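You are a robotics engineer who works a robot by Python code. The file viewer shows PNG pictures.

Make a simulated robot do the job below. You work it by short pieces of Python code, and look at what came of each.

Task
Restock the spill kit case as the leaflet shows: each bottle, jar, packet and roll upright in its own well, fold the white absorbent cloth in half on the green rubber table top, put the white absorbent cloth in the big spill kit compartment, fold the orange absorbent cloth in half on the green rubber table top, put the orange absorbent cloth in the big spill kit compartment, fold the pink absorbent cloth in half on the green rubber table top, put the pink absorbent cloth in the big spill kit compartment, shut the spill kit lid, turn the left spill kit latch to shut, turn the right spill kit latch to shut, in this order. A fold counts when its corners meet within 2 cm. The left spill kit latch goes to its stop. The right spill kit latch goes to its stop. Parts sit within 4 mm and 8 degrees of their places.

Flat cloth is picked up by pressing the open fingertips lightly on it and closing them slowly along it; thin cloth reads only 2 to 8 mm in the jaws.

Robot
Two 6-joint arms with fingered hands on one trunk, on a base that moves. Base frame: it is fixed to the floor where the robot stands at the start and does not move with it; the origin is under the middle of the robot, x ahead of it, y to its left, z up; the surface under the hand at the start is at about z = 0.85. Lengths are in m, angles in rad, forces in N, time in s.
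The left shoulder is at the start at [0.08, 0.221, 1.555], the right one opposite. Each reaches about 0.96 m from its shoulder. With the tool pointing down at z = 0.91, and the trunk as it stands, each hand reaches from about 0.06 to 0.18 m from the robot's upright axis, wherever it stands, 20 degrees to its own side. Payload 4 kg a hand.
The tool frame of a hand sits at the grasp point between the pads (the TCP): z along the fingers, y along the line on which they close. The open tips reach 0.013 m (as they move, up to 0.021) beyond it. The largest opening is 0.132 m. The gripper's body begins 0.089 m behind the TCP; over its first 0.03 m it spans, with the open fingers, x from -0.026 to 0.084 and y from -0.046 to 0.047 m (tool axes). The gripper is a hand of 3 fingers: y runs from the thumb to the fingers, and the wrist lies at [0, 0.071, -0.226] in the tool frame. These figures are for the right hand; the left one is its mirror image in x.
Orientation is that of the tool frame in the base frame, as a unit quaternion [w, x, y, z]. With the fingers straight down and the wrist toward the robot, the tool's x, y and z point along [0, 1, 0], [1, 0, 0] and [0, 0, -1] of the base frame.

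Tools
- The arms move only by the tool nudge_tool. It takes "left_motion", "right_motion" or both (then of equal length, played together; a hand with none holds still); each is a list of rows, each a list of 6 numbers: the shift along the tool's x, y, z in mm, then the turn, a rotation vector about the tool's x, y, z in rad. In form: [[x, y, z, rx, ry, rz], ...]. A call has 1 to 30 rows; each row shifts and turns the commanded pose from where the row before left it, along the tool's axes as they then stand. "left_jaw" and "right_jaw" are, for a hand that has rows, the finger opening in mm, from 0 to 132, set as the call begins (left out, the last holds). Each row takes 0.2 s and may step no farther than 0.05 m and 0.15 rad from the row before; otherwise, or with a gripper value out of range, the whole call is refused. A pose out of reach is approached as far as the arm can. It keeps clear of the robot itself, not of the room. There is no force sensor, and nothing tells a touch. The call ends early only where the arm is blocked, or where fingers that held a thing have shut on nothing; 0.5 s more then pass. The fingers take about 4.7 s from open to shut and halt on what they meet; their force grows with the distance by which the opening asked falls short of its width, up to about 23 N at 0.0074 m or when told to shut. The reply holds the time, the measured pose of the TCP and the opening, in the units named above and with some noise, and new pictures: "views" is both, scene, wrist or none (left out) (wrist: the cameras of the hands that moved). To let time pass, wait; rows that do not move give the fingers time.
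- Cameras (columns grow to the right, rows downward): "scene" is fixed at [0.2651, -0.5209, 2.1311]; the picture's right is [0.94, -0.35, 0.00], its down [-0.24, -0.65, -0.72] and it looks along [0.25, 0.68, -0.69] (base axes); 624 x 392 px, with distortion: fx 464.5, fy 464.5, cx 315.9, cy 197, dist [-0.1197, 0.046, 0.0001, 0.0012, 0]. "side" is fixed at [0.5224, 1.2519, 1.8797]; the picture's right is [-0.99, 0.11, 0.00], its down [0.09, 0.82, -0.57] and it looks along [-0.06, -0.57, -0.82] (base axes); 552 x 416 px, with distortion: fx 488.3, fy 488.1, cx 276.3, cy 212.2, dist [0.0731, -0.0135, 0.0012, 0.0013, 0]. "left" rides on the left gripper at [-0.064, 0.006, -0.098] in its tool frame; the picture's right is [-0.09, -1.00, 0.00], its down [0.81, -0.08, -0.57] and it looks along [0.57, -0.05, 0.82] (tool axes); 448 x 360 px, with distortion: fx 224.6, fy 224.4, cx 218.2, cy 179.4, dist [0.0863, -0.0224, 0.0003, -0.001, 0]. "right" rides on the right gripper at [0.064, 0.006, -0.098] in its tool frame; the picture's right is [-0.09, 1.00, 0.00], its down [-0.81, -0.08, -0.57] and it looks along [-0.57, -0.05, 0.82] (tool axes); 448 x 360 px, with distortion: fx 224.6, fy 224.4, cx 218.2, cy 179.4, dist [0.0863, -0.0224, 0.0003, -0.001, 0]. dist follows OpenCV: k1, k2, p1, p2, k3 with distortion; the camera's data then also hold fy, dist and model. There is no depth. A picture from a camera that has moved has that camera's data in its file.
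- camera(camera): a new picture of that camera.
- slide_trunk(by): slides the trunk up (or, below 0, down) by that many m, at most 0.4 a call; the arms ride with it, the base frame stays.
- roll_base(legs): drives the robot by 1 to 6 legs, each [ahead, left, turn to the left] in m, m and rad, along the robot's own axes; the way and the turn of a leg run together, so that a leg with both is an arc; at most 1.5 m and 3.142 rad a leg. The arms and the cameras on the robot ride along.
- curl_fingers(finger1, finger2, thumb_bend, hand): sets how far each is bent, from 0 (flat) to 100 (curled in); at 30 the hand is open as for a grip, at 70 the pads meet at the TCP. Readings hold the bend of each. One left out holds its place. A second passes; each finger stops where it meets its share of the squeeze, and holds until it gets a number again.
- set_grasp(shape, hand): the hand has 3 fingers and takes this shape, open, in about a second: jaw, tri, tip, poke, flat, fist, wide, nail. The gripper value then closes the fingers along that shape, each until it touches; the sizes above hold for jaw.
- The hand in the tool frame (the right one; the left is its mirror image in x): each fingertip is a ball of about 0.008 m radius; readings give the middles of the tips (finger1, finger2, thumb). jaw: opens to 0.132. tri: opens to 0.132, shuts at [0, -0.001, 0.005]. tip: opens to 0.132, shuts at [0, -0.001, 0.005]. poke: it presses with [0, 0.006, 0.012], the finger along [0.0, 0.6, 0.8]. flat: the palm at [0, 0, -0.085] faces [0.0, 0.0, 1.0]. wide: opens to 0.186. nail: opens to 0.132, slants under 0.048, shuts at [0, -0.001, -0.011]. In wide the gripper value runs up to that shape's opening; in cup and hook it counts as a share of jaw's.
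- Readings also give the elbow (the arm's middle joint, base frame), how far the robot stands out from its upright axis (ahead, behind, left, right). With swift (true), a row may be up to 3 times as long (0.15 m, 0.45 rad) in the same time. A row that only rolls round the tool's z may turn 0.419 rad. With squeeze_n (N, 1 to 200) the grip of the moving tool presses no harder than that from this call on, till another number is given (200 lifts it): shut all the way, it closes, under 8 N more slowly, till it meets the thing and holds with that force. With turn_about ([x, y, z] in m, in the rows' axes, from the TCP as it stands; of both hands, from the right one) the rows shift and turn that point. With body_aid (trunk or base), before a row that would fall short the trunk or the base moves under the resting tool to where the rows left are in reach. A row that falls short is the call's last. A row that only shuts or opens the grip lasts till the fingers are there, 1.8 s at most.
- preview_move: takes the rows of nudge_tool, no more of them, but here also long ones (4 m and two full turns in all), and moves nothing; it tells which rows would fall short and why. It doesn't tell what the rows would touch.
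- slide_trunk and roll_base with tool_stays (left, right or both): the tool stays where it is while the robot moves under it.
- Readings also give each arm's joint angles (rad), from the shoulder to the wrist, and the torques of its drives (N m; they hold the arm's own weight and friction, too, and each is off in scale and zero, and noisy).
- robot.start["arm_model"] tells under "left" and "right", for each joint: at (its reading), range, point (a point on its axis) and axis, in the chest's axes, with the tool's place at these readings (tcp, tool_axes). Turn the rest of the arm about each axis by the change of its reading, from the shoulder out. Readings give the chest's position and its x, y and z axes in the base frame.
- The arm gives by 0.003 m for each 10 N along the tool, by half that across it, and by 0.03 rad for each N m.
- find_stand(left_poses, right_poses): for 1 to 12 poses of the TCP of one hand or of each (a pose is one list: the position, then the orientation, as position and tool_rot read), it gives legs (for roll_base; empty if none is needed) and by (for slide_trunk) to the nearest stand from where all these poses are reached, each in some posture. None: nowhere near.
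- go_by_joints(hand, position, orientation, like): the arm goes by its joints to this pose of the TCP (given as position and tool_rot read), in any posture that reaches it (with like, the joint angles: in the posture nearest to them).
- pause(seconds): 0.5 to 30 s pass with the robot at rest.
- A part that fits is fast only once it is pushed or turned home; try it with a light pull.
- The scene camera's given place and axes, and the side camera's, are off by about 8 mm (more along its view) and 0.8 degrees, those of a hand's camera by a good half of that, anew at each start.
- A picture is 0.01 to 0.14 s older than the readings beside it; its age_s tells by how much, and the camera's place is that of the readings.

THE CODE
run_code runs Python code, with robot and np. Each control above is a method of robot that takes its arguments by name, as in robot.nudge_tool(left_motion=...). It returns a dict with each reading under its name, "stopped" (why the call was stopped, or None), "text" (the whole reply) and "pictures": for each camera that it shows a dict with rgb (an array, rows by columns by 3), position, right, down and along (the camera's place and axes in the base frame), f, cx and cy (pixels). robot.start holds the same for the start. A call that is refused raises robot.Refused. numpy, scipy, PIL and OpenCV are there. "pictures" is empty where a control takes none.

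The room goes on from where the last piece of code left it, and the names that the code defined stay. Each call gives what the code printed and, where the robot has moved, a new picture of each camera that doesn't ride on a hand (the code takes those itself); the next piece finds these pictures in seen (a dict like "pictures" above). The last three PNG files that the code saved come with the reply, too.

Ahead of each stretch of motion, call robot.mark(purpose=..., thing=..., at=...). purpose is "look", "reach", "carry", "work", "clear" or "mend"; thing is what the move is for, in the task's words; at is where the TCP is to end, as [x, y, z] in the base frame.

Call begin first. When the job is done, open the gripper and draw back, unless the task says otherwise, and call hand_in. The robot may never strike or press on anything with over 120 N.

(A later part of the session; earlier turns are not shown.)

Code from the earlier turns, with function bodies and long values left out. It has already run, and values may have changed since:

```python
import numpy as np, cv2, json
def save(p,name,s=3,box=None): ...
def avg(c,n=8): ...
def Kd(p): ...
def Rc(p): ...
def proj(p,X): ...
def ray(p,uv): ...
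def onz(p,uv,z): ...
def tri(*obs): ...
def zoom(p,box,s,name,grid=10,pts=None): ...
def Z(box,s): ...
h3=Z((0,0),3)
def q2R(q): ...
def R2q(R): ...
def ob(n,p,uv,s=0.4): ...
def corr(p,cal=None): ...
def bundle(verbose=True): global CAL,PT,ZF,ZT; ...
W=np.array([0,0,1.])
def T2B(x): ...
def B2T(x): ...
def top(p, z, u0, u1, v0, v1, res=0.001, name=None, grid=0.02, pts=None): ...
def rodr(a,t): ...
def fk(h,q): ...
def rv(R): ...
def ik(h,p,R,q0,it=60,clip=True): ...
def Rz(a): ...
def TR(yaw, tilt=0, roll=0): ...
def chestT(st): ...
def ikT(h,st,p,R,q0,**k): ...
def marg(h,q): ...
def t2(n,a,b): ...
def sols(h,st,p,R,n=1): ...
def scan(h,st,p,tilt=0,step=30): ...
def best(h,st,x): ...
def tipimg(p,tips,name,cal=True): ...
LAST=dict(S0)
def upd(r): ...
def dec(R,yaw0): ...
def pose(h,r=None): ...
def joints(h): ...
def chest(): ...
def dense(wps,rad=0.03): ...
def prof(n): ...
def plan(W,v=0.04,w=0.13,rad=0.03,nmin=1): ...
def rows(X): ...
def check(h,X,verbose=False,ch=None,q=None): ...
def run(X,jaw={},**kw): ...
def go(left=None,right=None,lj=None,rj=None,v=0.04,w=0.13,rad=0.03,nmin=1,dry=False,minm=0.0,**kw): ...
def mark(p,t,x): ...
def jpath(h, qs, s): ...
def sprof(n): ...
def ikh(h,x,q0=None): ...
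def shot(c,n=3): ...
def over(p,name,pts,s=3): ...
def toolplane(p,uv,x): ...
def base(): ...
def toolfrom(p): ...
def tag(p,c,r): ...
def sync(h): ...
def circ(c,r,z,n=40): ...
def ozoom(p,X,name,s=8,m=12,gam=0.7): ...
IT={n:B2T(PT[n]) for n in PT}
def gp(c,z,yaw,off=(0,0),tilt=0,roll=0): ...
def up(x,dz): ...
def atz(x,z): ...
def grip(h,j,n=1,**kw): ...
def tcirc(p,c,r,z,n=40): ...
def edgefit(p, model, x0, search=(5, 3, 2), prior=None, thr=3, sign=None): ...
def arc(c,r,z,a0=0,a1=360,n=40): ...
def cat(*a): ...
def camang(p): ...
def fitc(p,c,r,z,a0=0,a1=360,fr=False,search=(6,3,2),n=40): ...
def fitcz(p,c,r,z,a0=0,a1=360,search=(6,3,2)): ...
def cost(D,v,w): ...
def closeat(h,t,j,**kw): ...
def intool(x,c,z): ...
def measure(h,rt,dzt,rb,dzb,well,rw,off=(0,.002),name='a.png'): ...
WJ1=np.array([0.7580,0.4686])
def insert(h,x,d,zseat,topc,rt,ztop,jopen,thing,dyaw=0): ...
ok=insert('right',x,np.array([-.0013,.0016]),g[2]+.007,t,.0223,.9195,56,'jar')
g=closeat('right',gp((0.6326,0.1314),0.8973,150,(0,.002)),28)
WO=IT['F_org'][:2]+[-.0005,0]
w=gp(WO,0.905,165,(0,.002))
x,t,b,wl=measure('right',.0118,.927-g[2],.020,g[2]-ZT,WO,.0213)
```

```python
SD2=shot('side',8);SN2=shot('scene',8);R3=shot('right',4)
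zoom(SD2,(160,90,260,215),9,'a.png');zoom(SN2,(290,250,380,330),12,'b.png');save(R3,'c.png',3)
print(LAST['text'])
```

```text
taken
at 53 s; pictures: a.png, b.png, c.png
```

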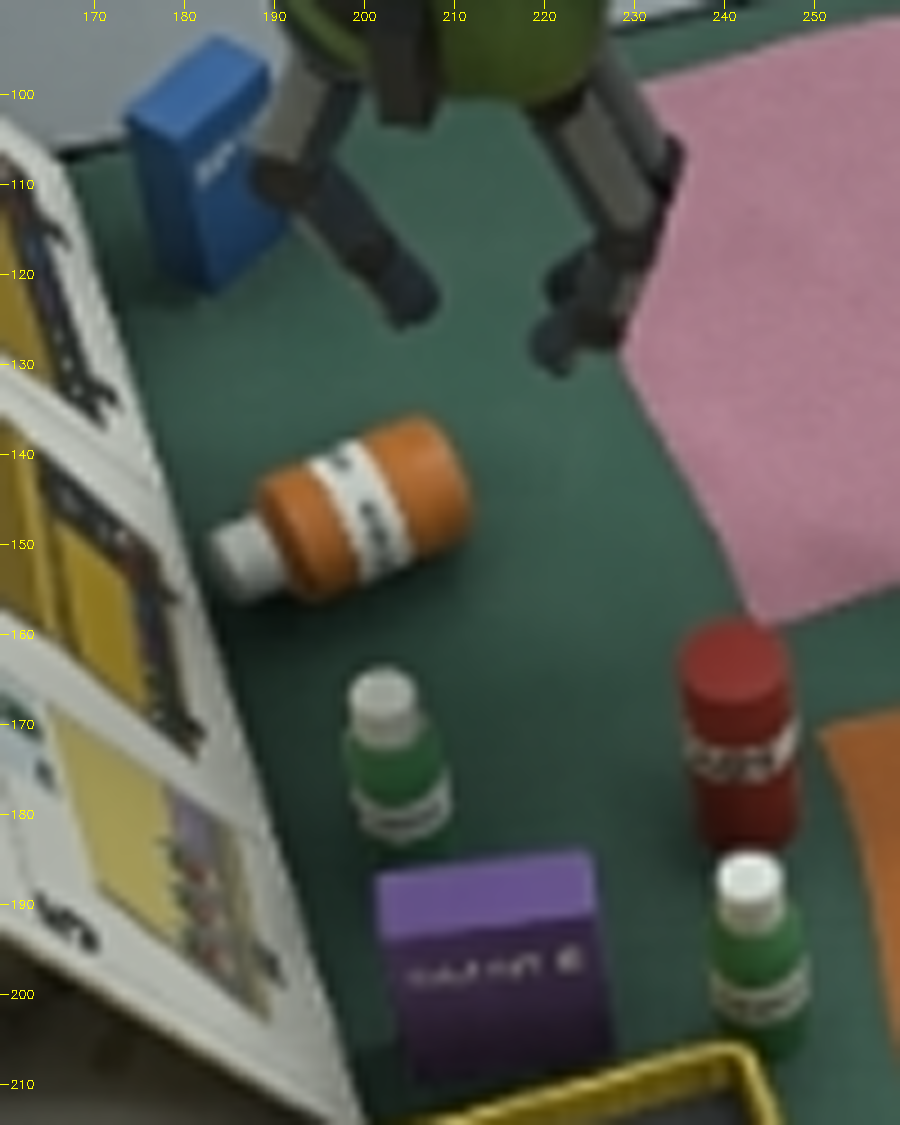

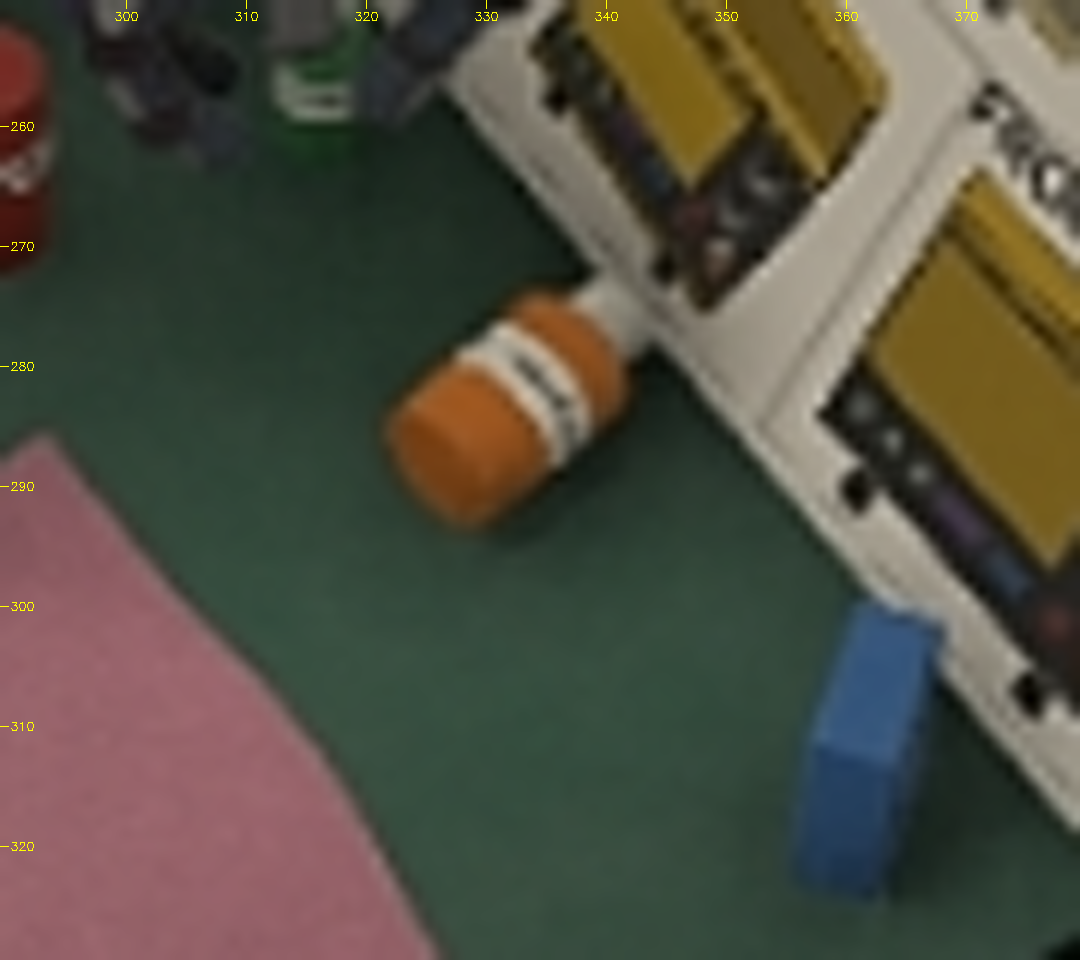

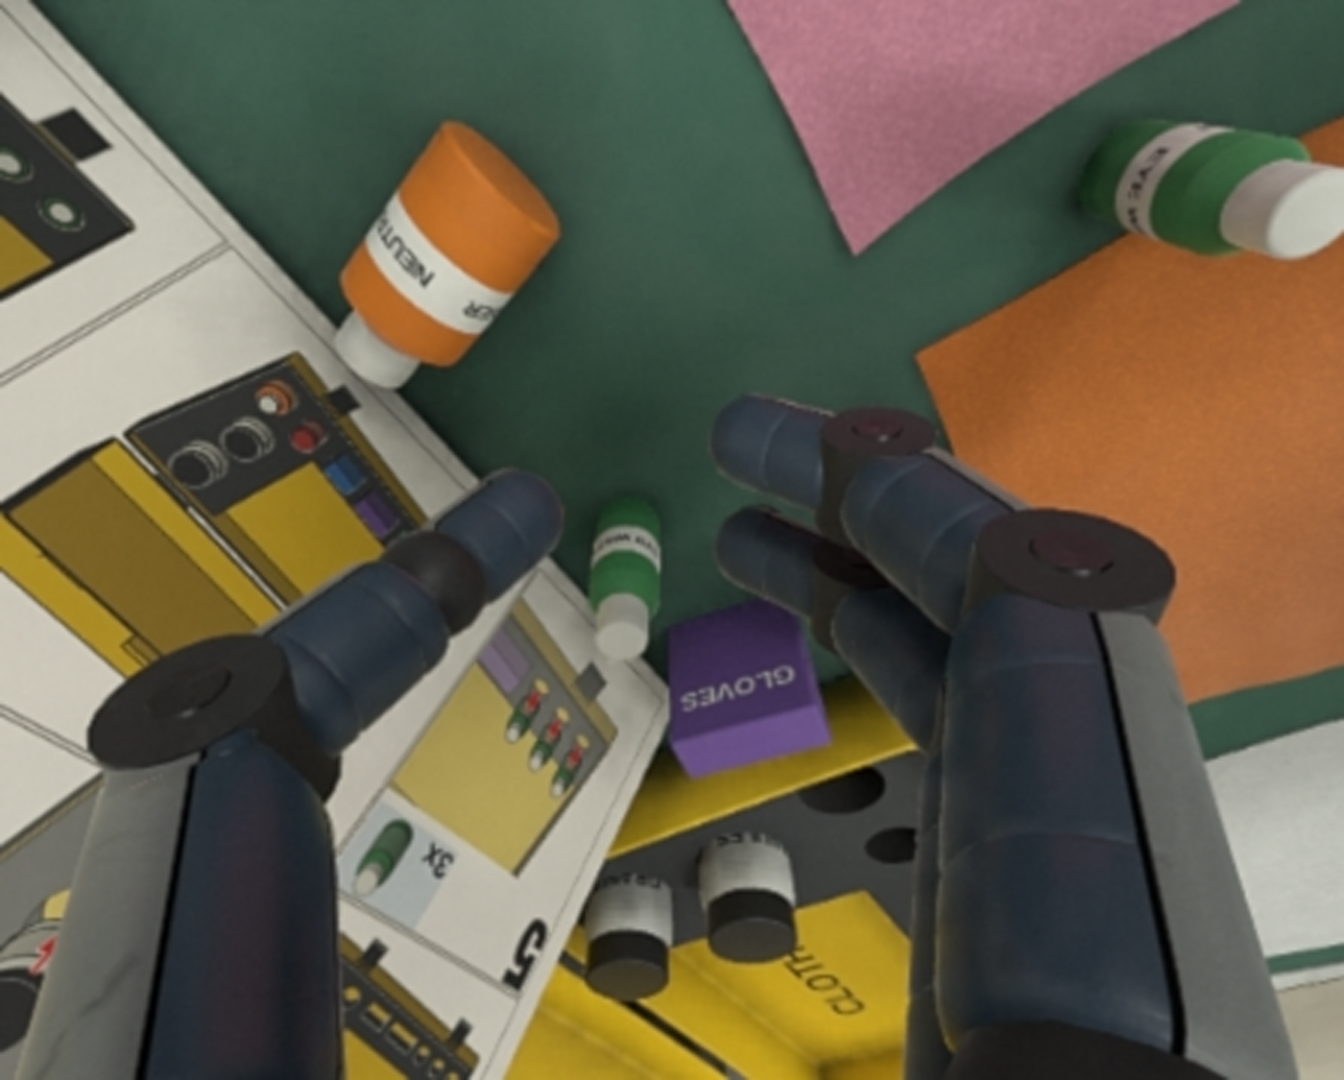

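```python
zc_=ZT+.020
def lying(x):
    c=np.array([x[0],x[1],zc_]);d=np.array([np.cos(x[2]),np.sin(x[2]),0]);n=np.array([-d[1],d[0],0]);return c,d,n
def lyingpts(x):
    c,d,n=lying(x);t=np.linspace(0,2*np.pi,24,endpoint=False)
    return [T2B(c+s*d+r*(np.outer(np.cos(t),n)+np.outer(np.sin(t),W))) for s,r in((0,.02),(.051,.02),(.075,.0118))]
b0=B2T(onz(corr(R3),h3(502,180),zc_));b1=B2T(onz(corr(R3),h3(368,365),zc_));print(b0,b1,np.linalg.norm(b1-b0))
xb=np.r_[b0[:2],np.arctan2(*(b1-b0)[1::-1])]
def sil(p):
    def m(x):
        c,d,n=lying(x);o=B2T(corr(p)['position'])-c;o-=d*(o@d);L=np.linalg.norm(o);o/=L;e=np.cross(d,o);k=.02/L
        P=[];T=[]
        for sg in(1,-1):
            for s in np.linspace(.004,.047,14): P.append(c+s*d+.02*(k*o+sg*np.sqrt(1-k*k)*e));T.append(d)
        for t in np.linspace(-1.2,1.2,14):
            P.append(c+.02*(-np.cos(t)*o+np.sin(t)*e));T.append(np.sin(t)*o+np.cos(t)*e)
        return T2B(np.array(P)),T2B(np.array(T))
    return m
xb,k,N,_=edgefit(R3,sil(R3),xb,(4,3,2));print(xb,np.degrees(xb[2]),k,N)
ozoom(R3,lyingpts(xb),'a.png');ozoom(SD2,lyingpts(xb),'b.png')
c,d,n=lying(xb);phi=np.degrees(xb[2]);print(pose('right'))
for cz in (1.4345,1.50,1.56):
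  for al in (0,10,20,30):
    R=TR(90+phi,0,al);q,e=ikT('right',(0.1193,0.4814,-.2,cz),c+.032*d,R,[0,.3,1.4,-.6,-1.8,-1.8],clip=False);print(cz,al,R[:,2],q,round(e,4))
```

```text
[0.6584 0.1407 0.8717] [0.7317 0.1591 0.8717] 0.07558777394251331
[0.6571 0.1413 0.2336] 13.382704297459647 40 42
a.png box (99, 27, 198, 141) s 8
b.png box (170, 123, 224, 168) s 8
[  0.6443   0.1933   0.9917 152.8875   0.0756   0.0339]
1.4345 0 [ 0.  0. -1.] [ 0.0867  0.2554  1.4722 -0.6579 -1.4883 -1.9202] 0.0
1.4345 10 [-0.1689 -0.0402 -0.9848] [ 0.0624  0.3623  1.3086 -0.7122 -1.584  -1.9762] 0.0
1.4345 20 [-0.3327 -0.0792 -0.9397] [ 0.042   0.4794  1.0978 -0.7647 -1.6503 -2.0127] 0.0
1.4345 30 [-0.4864 -0.1157 -0.866 ] [ 0.0252  0.6234  0.8075 -0.8102 -1.6797 -2.0142] 0.0001
1.5 0 [ 0.  0. -1.] [ 0.0867  0.265   1.2679 -0.6773 -1.3352 -1.7983] 0.0
1.5 10 [-0.1689 -0.0402 -0.9848] [ 0.0624  0.3856  1.0816 -0.7208 -1.4302 -1.8423] 0.0
1.5 20 [-0.3327 -0.0792 -0.9397] [ 0.042   0.5349  0.8113 -0.7653 -1.4832 -1.8529] 0.0001
1.5 30 [-0.4864 -0.1157 -0.866 ] [ 0.0253  0.8804  0.1076 -0.822  -1.3693 -1.6916] 0.0055
1.56 0 [ 0.  0. -1.] [ 0.0867  0.3139  1.0178 -0.7193 -1.1808 -1.6624] 0.0
1.56 10 [-0.1689 -0.0402 -0.9848] [ 0.0624  0.4639  0.773  -0.7566 -1.2595 -1.6834] 0.0
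1.56 20 [-0.3327 -0.0792 -0.9397] [ 0.0423  0.8102  0.0945 -0.8418 -1.1688 -1.5275] 0.0061
1.56 30 [-0.4864 -0.1157 -0.866 ] [ 0.0264  0.5957  0.5673 -0.7813 -1.4616 -1.8174] 0.0394
at 53 s; pictures: a.png, b.png
```

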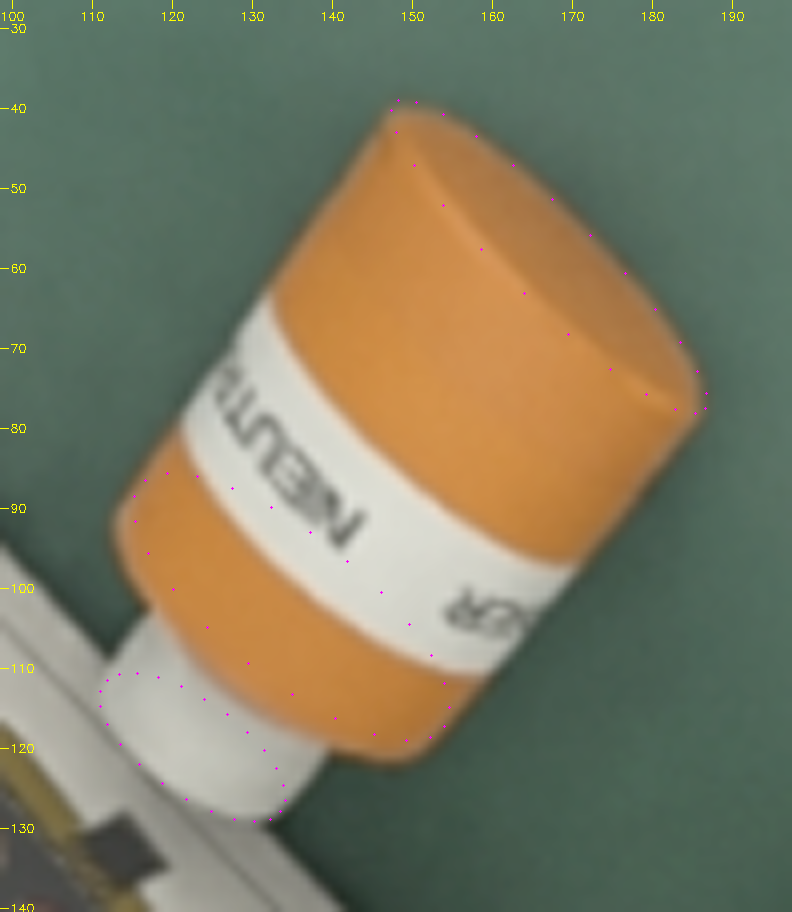

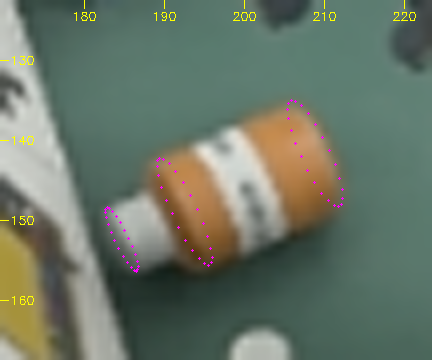

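```python
AL=22
Rg=TR(90+phi,0,AL);G=c+.031*d+[0,0,-.0015]
g=np.r_[G-Rg@[0,0,.0045],90+phi,0,AL];print(g)
mark('mend','orange bottle',g)
sync('right')
go(right=[atz(g,.94),g],rj=54,rad=.02,v=.03,squeeze_n=200)
print(sync('right'))
p=shot('right',2)
xb2,k,N,_=edgefit(p,sil(p),xb,(4,3,2));print(xb2,k,N)
ozoom(p,lyingpts(xb),'a.png',m=70)
```

```text
[  0.6889   0.1489   0.8744 103.3827   0.      22.    ]
right n 14 at [  0.6898   0.1479   0.8747 103.4495   0.0845  22.1549] err mm [ 0.9 -1.   0.3] open 0.0544 t 55.7
[  0.6885   0.1481   0.8746 103.5286  -0.0089  22.0937]
[0.6547 0.1408 0.2296] 32 42
a.png box (96, 35, 320, 323) s 4
at 56 s; pictures: scene, side, a.png
```

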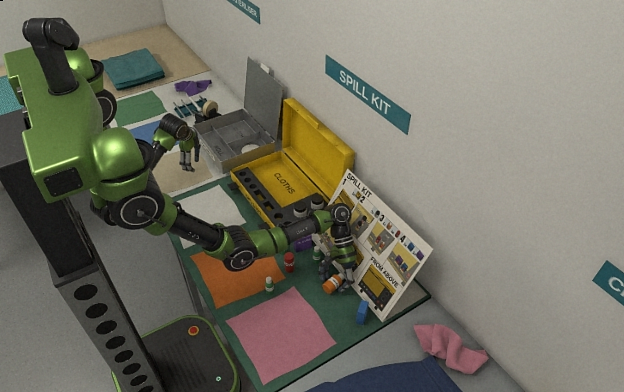

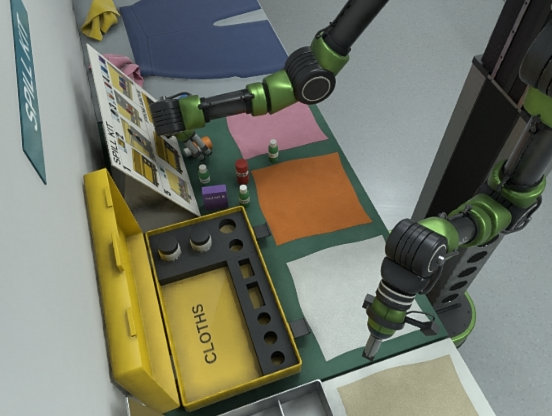

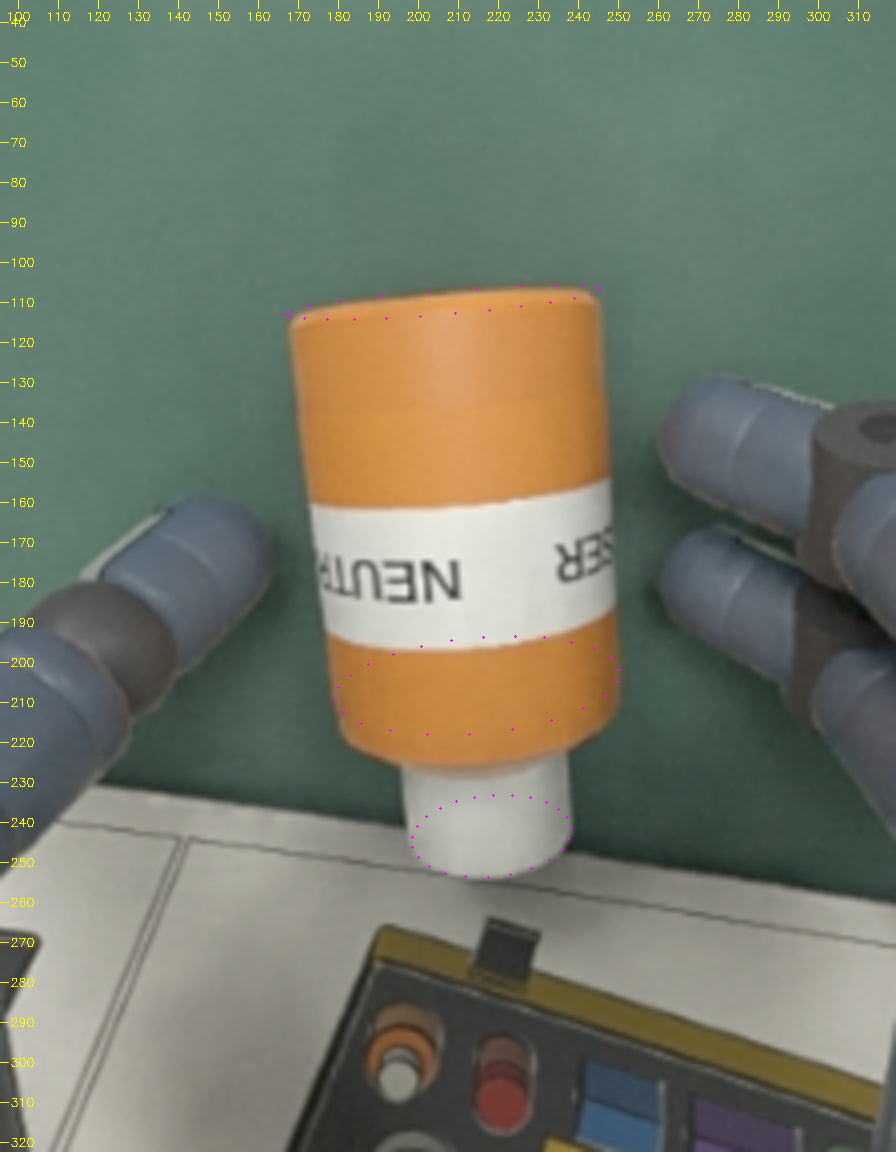

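```python
r=grip('right',0);print(r['right_bend'])
pa=shot('right',2);xa=sync('right')
go(right=[xa+[-.003,0,.010,0,0,0]],v=.008)
print(LAST['right_fingertips'],LAST['right_bend'])
pb=shot('right',2)
save(np.hstack([pa['rgb'][60:300,80:360],pb['rgb'][60:300,80:360]]),'a.png',3)
```

```text
right open 0.0362 [[0.0123, 0.0261, 0.0057], [-0.0118, 0.0256, 0.005], [-0.0001, -0.024, 0.003]] None 57.3
[59.0, 59.0, 59.0]
right n 2 at [  0.6871   0.1483   0.8841 103.4758   0.2195  22.0707] err mm [ 1.8  0.3 -0.1] open 0.0362 t 58.2
[[0.0123, 0.0261, 0.0057], [-0.0118, 0.0256, 0.005], [-0.0001, -0.024, 0.003]] [59.0, 59.0, 59.0]
at 58 s; pictures: scene, side, a.png
```

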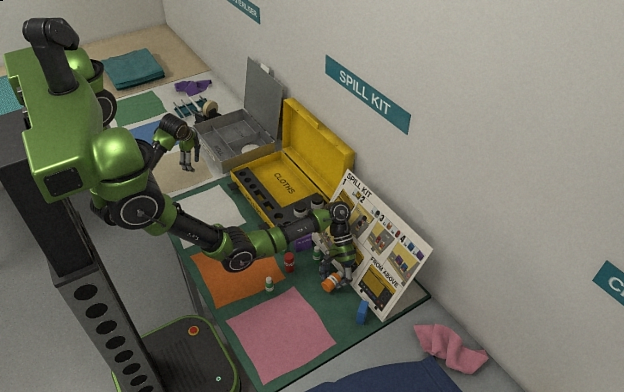

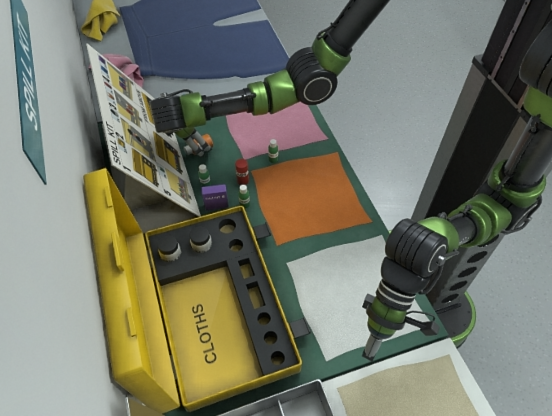

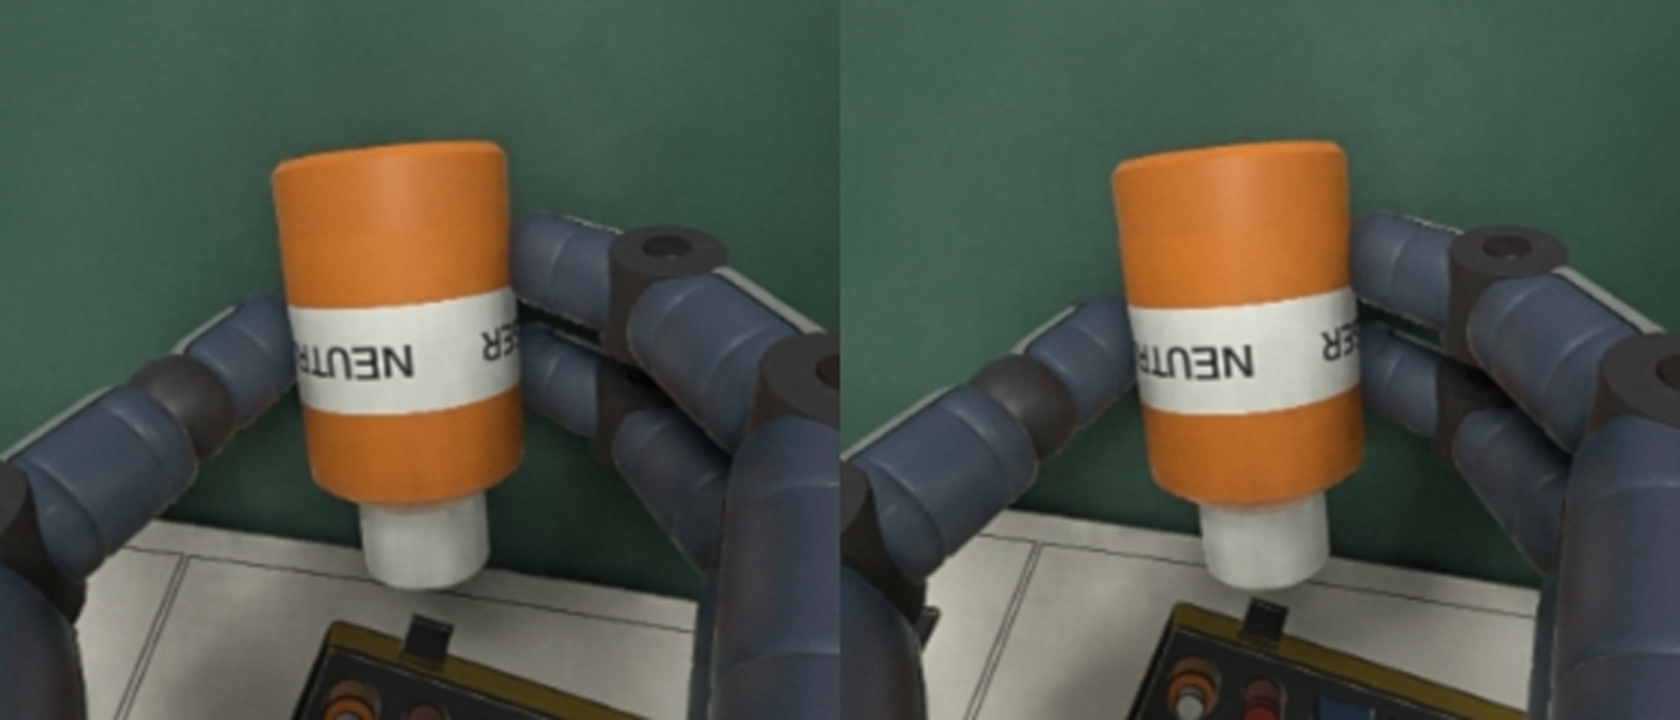

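```python
def bot5(y):
    c=y[:3];d=np.array([np.cos(y[3])*np.cos(y[4]),np.sin(y[3])*np.cos(y[4]),np.sin(y[4])]);return c,d
def sil5(p):
    def m(y):
        c,d=bot5(y);o=B2T(corr(p)['position'])-c;o-=d*(o@d);L=np.linalg.norm(o);o/=L;e=np.cross(d,o);k=.02/L
        P=[];T=[]
        for sg in(1,-1):
            for s in np.linspace(.004,.053,20): P.append(c+s*d+.02*(k*o+sg*np.sqrt(1-k*k)*e));T.append(d)
        for t in np.linspace(-1.1,1.1,14):
            for s,r in((0.0005,.0195),(.075,.0116),(.056,.02)):
                P.append(c+s*d+r*(np.cos(t)*o+np.sin(t)*e));T.append(-np.sin(t)*o+np.cos(t)*e)
        return T2B(np.array(P)),T2B(np.array(T))
    return m
x=sync('right')
y0,k0,N,_=edgefit(p,sil5(p),np.r_[c,xb[2],0],(4,3,2),prior=[.005,.005,.005,.1,.1])
y,k,N,_=edgefit(pb,sil5(pb),np.r_[c+[-.002,0,.0095],xb[2],0],(5,3,2),prior=[.005,.005,.005,.1,.1]);print(y0,k0,y,k,N)
cb,db=bot5(y);Rx=TR(*x[3:]);cT=Rx.T@(cb-x[:3]);dT=Rx.T@db;print(cT,dT)
def low(xx):
    R=TR(*xx[3:]);d=R@dT;c=xx[:3]+R@cT;return c[2]-.02*np.sqrt(1-d[2]**2),np.degrees(np.arccos(d[2])),d,(xx[:3]+R@[.084,0,-.089])[2],(xx[:3]+R@[.012,.02,.005])[2]-.008
for ro in(-50,-54,-58):
    t=np.array([0.63,0.125,0.89,103.4,0,ro]);t[2]+=ZT+.001-low(t)[0];print(t,low(t))
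t=np.array([0.63,0.125,0.89,103.4,0,-54]);t[2]+=ZT+.002-low(t)[0]
X=go(right=[(0.665,0.14,0.915,103.4,0,15),(0.635,0.127,0.912,103.4,0,-46),t],dry=True,rad=.02,w=.11);print([round(low(a)[0],3) for a in X['right']])
print(robot.preview_move(right_motion=rows(X['right']))['text'])
```

```text
[0.6571 0.1412 0.8712 0.2331 0.0125] 63 [0.6547 0.1428 0.8806 0.2502 0.0345] 67 82
[0.028  0.0018 0.015 ] [-0.9133  0.0135 -0.4071]
[  0.63     0.125    0.8893 103.4      0.     -50.    ] (np.float64(0.8527252557315083), np.float64(15.996031972674816), array([0.2646, 0.0769, 0.9613]), np.float64(0.8821663119824092), np.float64(0.868899476576441))
[  0.63     0.125    0.8883 103.4      0.     -54.    ] (np.float64(0.8527252557315083), np.float64(12.002367176036145), array([0.1987, 0.0612, 0.9781]), np.float64(0.8726892631596416), np.float64(0.8676866730391454))
[  0.63     0.125    0.8872 103.4      0.     -58.    ] (np.float64(0.8527252557315083), np.float64(8.014900226289907), array([0.1319, 0.0453, 0.9902]), np.float64(0.8631171581460082), np.float64(0.8663642102313497))
check right 15 ((0.286, 2, 4), 0.0, 0.17, array([ 0.4178, -0.318 ,  1.8713, -0.3049, -0.4724, -1.6675]))
[np.float64(0.861), np.float64(0.867), np.float64(0.879), np.float64(0.886), np.float64(0.883), np.float64(0.881), np.float64(0.879), np.float64(0.877), np.float64(0.875), np.float64(0.875), np.float64(0.874), np.float64(0.874), np.float64(0.874), np.float64(0.866), np.float64(0.857), np.float64(0.854)]
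every row is in reach
right fingertips at the last pose, as now bent (base frame): [[0.575, 0.281, 0.877], [0.588, 0.288, 0.897], [0.602, 0.239, 0.888]]
at 58 s; pictures: scene, side
```

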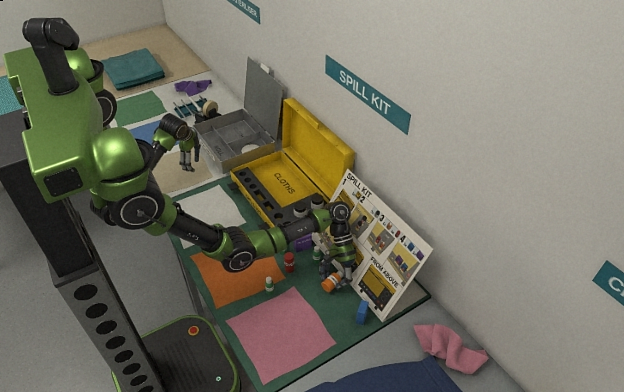

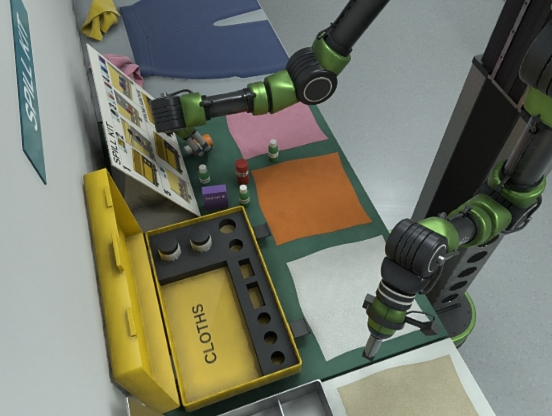

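```python
t=np.array([0.63,0.125,0.89,103.4,0,-55]);t[2]+=ZT+.0005-low(t)[0]
mark('mend','orange bottle',t)
go(right=[(0.665,0.14,0.912,103.4,0,15),(0.635,0.127,0.908,103.4,0,-48),t],rad=.02,w=.11)
x=sync('right');print(x,low(x),LAST['right_fingertips'])
pc=shot('right',2);S=shot('side',4)
save(np.hstack([pb['rgb'][60:300,80:360],pc['rgb'][60:300,80:360]]),'a.png',3);zoom(S,(170,60,300,190),8,'b.png')
```

```text
right n 15 at [  0.6311   0.1245   0.8881 102.8736   0.0616 -54.7974] err mm [ 1.1 -0.5  0.5] open 0.0358 t 61.7
[  0.6306   0.1248   0.8887 103.0051  -0.0193 -54.9109] (np.float64(0.8533307764649669), np.float64(11.092155392395298), array([0.1841, 0.056 , 0.9813]), np.float64(0.8711204048872733), np.float64(0.8680060308377604)) [[0.0123, 0.0261, 0.0057], [-0.0115, 0.0247, 0.0057], [0.0002, -0.0245, 0.0028]]
at 62 s; pictures: scene, side, a.png, b.png
```

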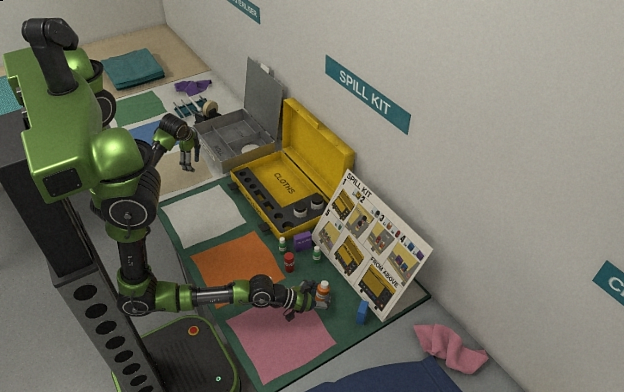

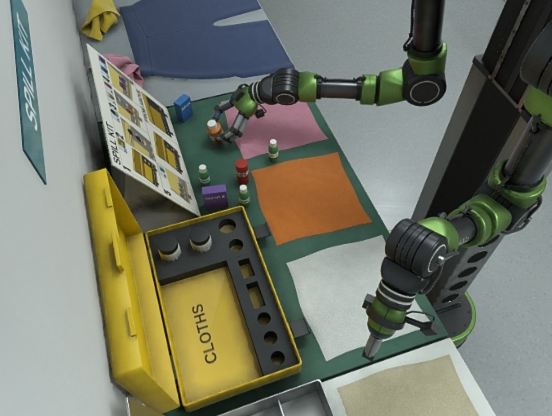

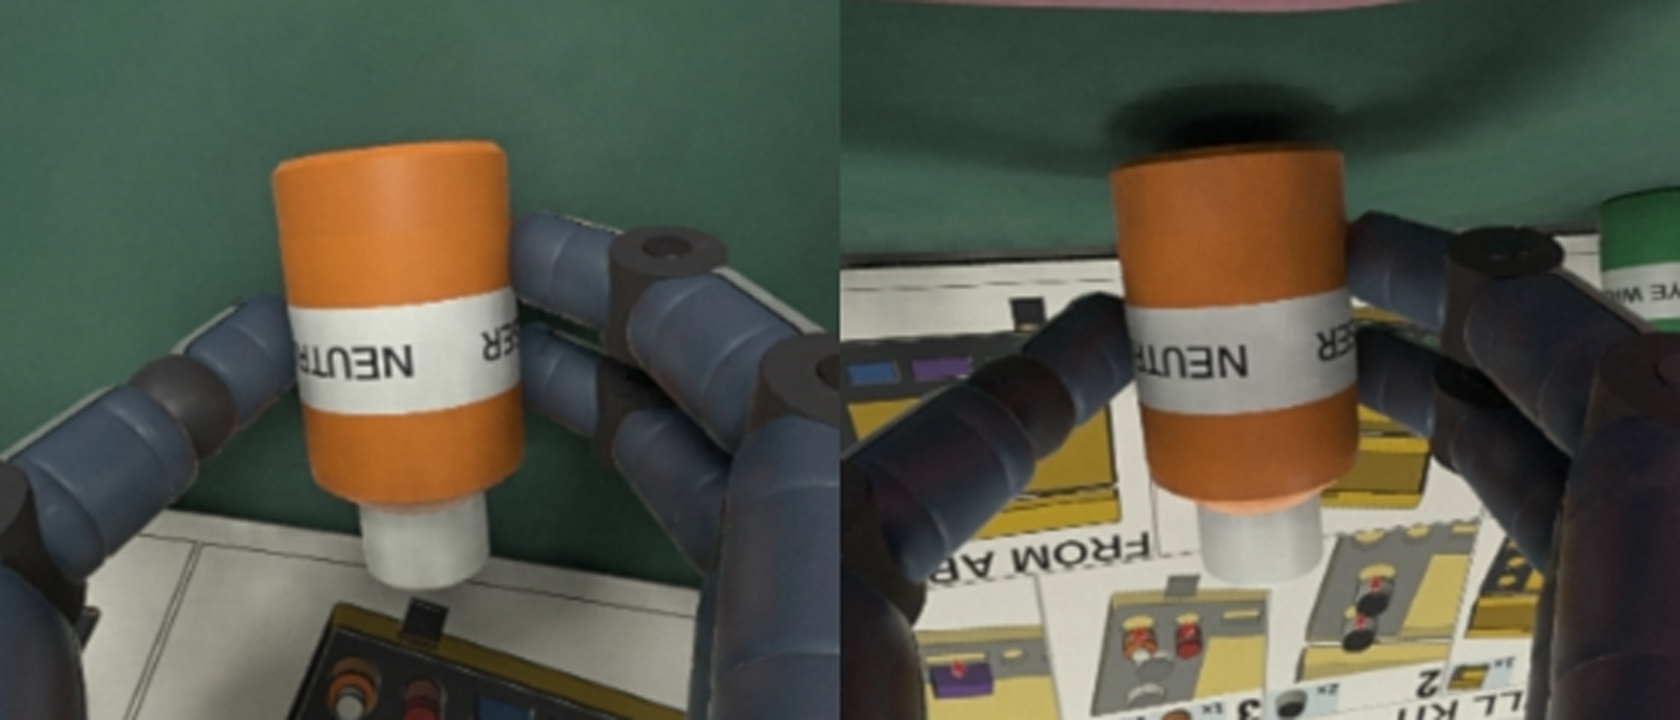

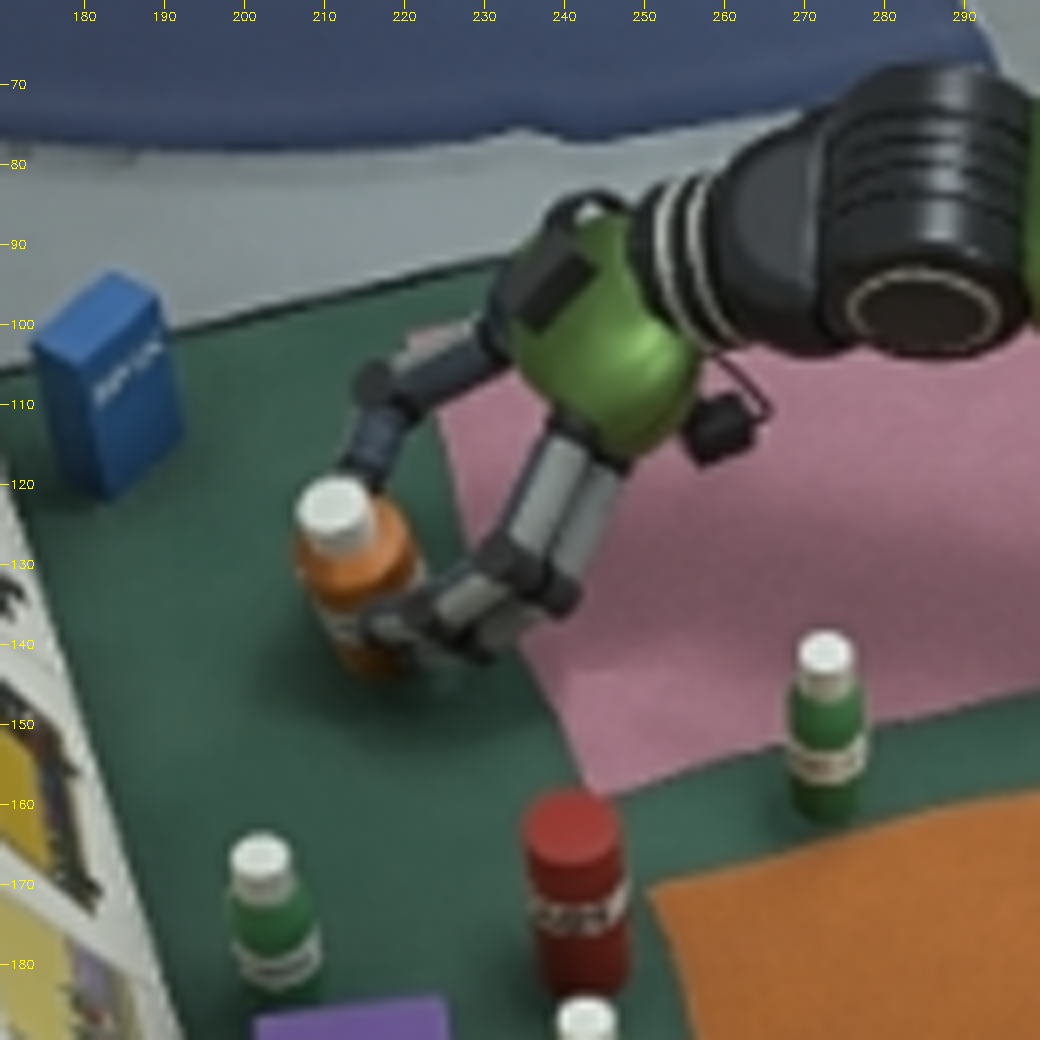

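```python
go(right=[up(x,-.0018)])
grip('right',47,n=3)
p=shot('right',2);x=sync('right');a=camang(p)
cc=(x[:3]+TR(*x[3:])@cT)
print(cc,fitc(p,cc,.02,ZT,a-70,a+70,search=(8,3,2)))
S=shot('side',4);S2=shot('scene',4)
ozoom(p,[circ(cc,.02,ZT),circ(cc,.0118,.927)],'a.png',m=60);zoom(S,(185,100,260,165),10,'b.png');zoom(S2,(290,265,350,320),10,'c.png')
```

```text
right n 1 at [  0.6311   0.1248   0.8863 102.9215   0.2123 -54.7632] err mm [ 0.5  0.  -0.6] open 0.0358 t 62.3
right open 0.0467 [[0.0123, 0.032, 0.0043], [-0.0116, 0.0311, 0.0054], [0.0001, -0.0325, 0.0041]] None 63.8
[0.6265 0.126  0.8556] (array([0.6288, 0.126 ]), '40/40')
a.png box (108, 28, 307, 317) s 4
at 64 s; pictures: scene, side, a.png, b.png, c.png
```

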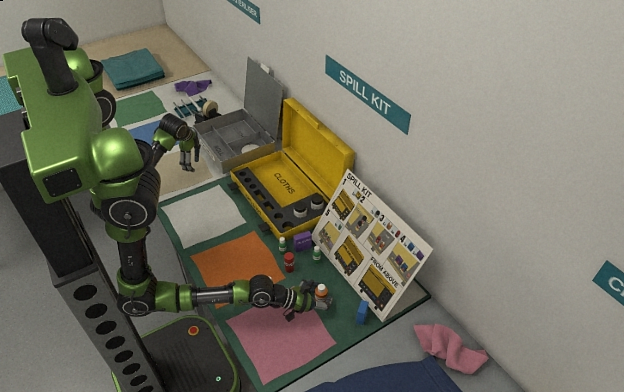

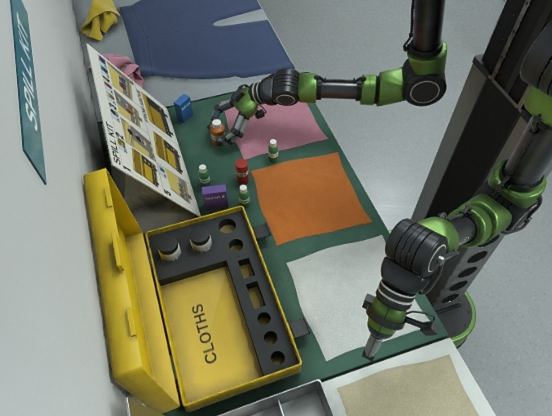

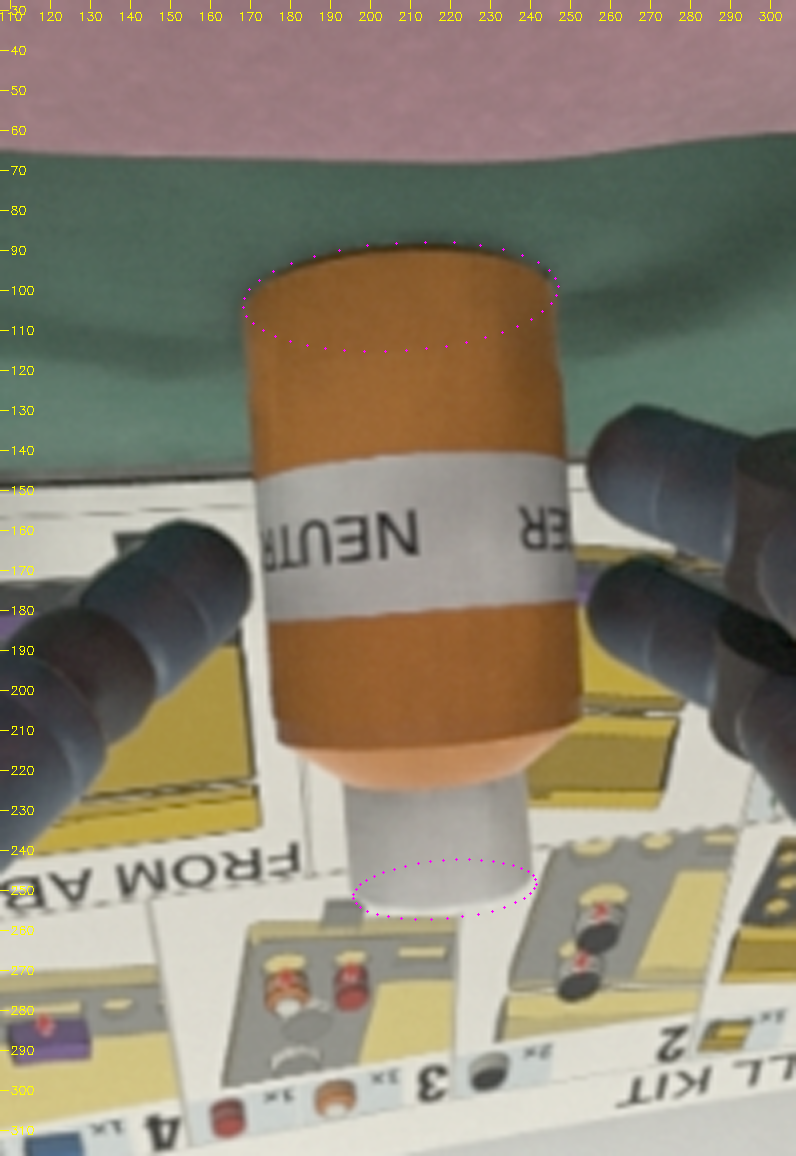

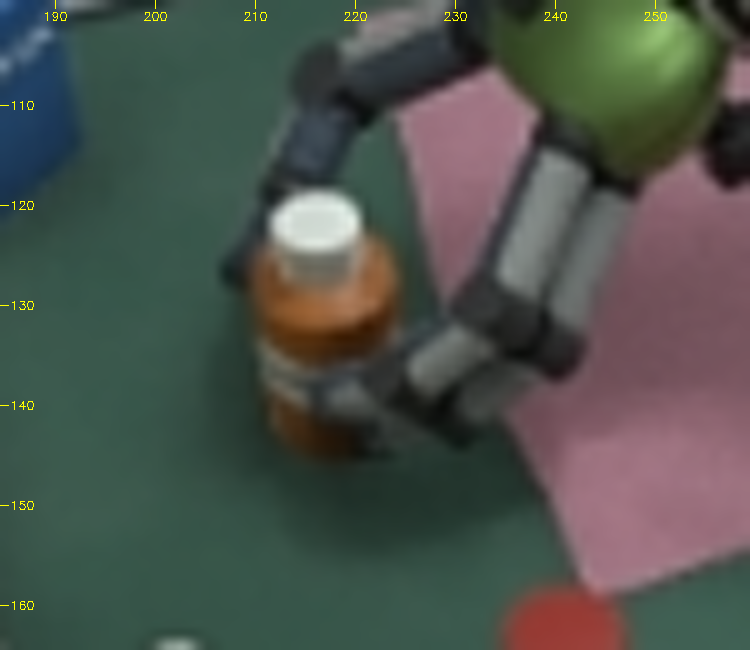

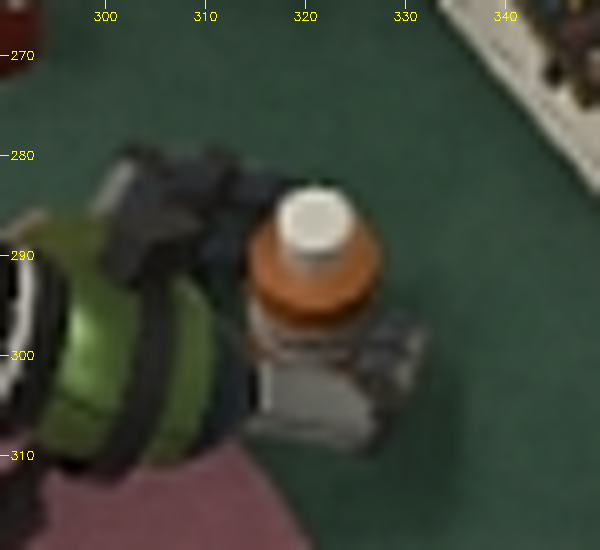

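```python
co=np.array([.6282,.126])
g=gp(co,0.896,130,(0,.002))
mark('mend','orange bottle',g)
go(right=[g],rj=55,w=.12)
p=shot('right',2);a=camang(p)
f1=fitcz(p,co,.0118,.927);f2=fitc(p,co,.02,ZT,a-70,a+70);print(f1,f2)
co=(f1[0][:2]+f2[0])/2
g=closeat('right',gp(co,0.896,130,(0,.002)),0)
pa=shot('right',2)
def inhand(h,rt,dzt,rb,dzb,off=(0,.002),p=None):
    p=p or shot(h,2);x=sync(h);a=camang(p);c0=x[:3]+TR(*x[3:])@[off[0],off[1],0]
    t=fitcz(p,c0,rt,x[2]+dzt,search=(10,4,2));b=fitc(p,c0,rb,x[2]-dzb,a-70,a+70,search=(4,2,2))
    print(' top',intool(x,t[0],t[0][2]),t[1],' bot',intool(x,b[0],x[2]-dzb),b[1]);return p
inhand('right',.0118,.927-g[2],.02,g[2]-ZT,p=pa)
save(np.hstack([p['rgb'][60:300,80:360],pa['rgb'][60:300,80:360]]),'a.png',3)
```

```text
right n 11 at [  0.6304   0.1238   0.8951 130.2225   0.3071  -0.1033] err mm [ 0.9 -0.7 -0.9] open 0.0554 t 66.4
(array([0.626 , 0.1259, 0.9267]), '47/50') (array([0.6267, 0.1262]), '40/40')
right closed 0.0355 [[0.0122, 0.0242, 0.0054], [-0.0121, 0.0248, 0.0059], [0.0003, -0.0265, 0.0041]] None [  0.6278   0.1247   0.8966 129.8644  -0.3559   0.077 ] 67.4
 top [ 0.0005  0.0009 -0.0304] 47/50  bot [-0.0005  0.0015  0.0449] 40/40
at 67 s; pictures: scene, side, a.png
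```

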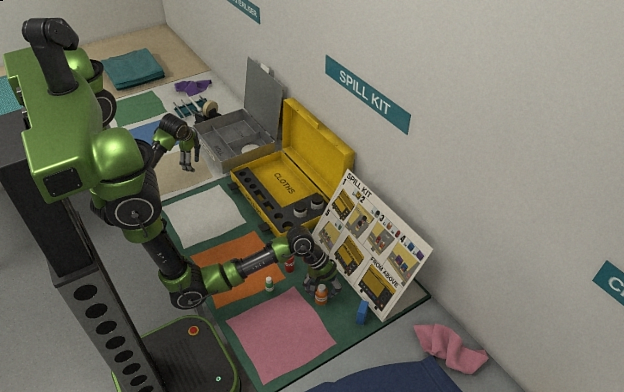

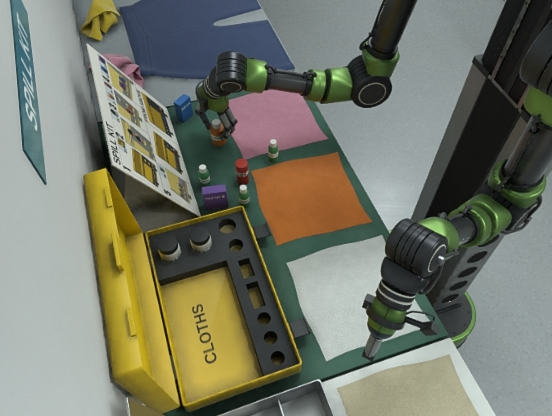

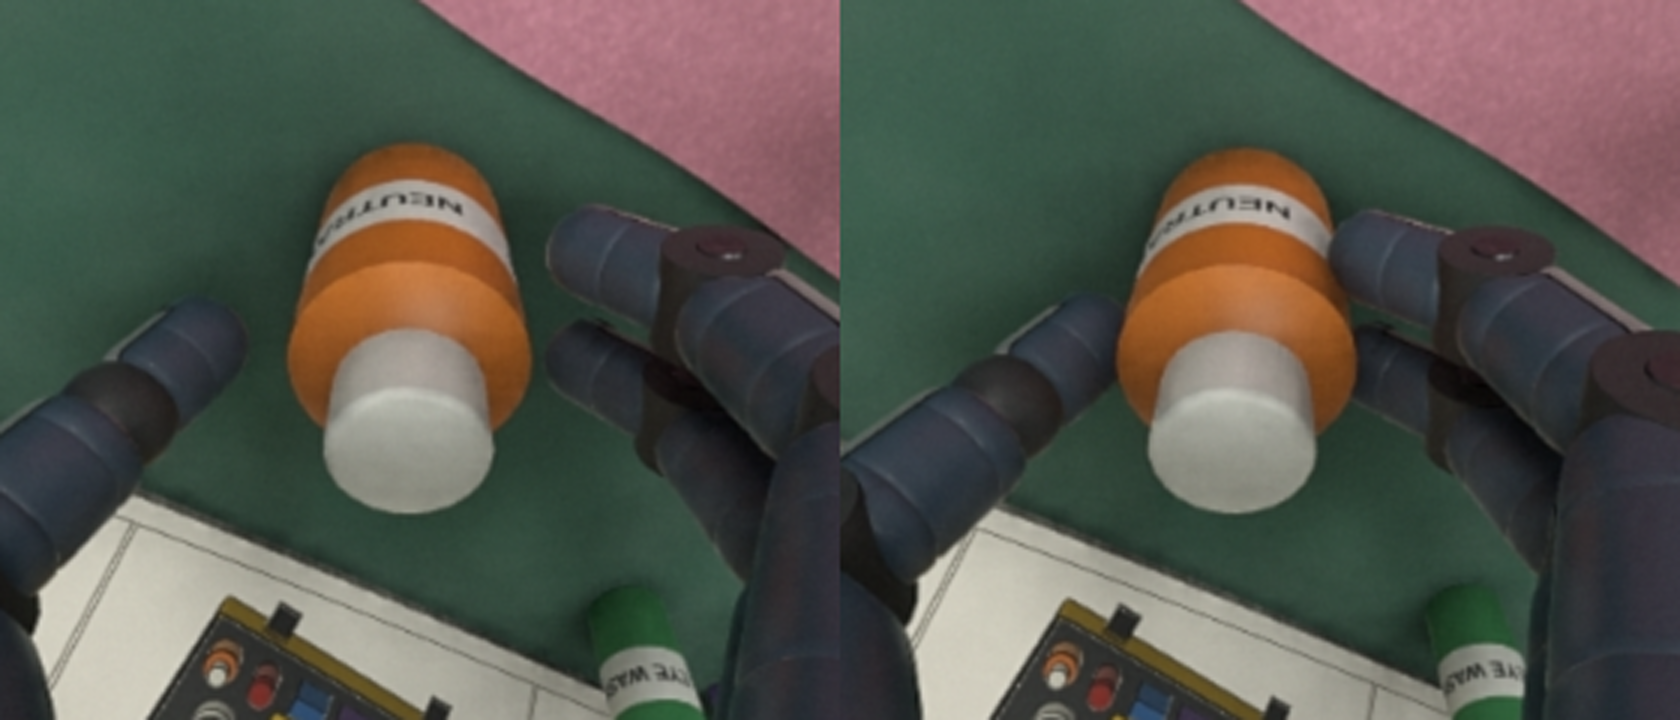

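```python
mark('mend','orange bottle',up(g,.007))
go(right=[up(g,.007)],v=.005)
print(LAST['right_fingertips'])
pb=inhand('right',.0118,.927-g[2],.02,g[2]-ZT)
save(np.hstack([pa['rgb'][60:300,80:360],pb['rgb'][60:300,80:360]]),'a.png',3)
```

```text
right n 2 at [  0.6282   0.1244   0.9024 129.7608  -0.204    0.1552] err mm [ 0.3 -0.3 -1.2] open 0.0339 t 68.3
[[0.0124, 0.023, 0.0047], [-0.0124, 0.0237, 0.0047], [0.0002, -0.0246, 0.0032]]
 top [-0.      0.0025 -0.0312] 46/50  bot [-0.0005  0.0009  0.0449] 40/40
at 68 s; pictures: scene, side, a.png
```

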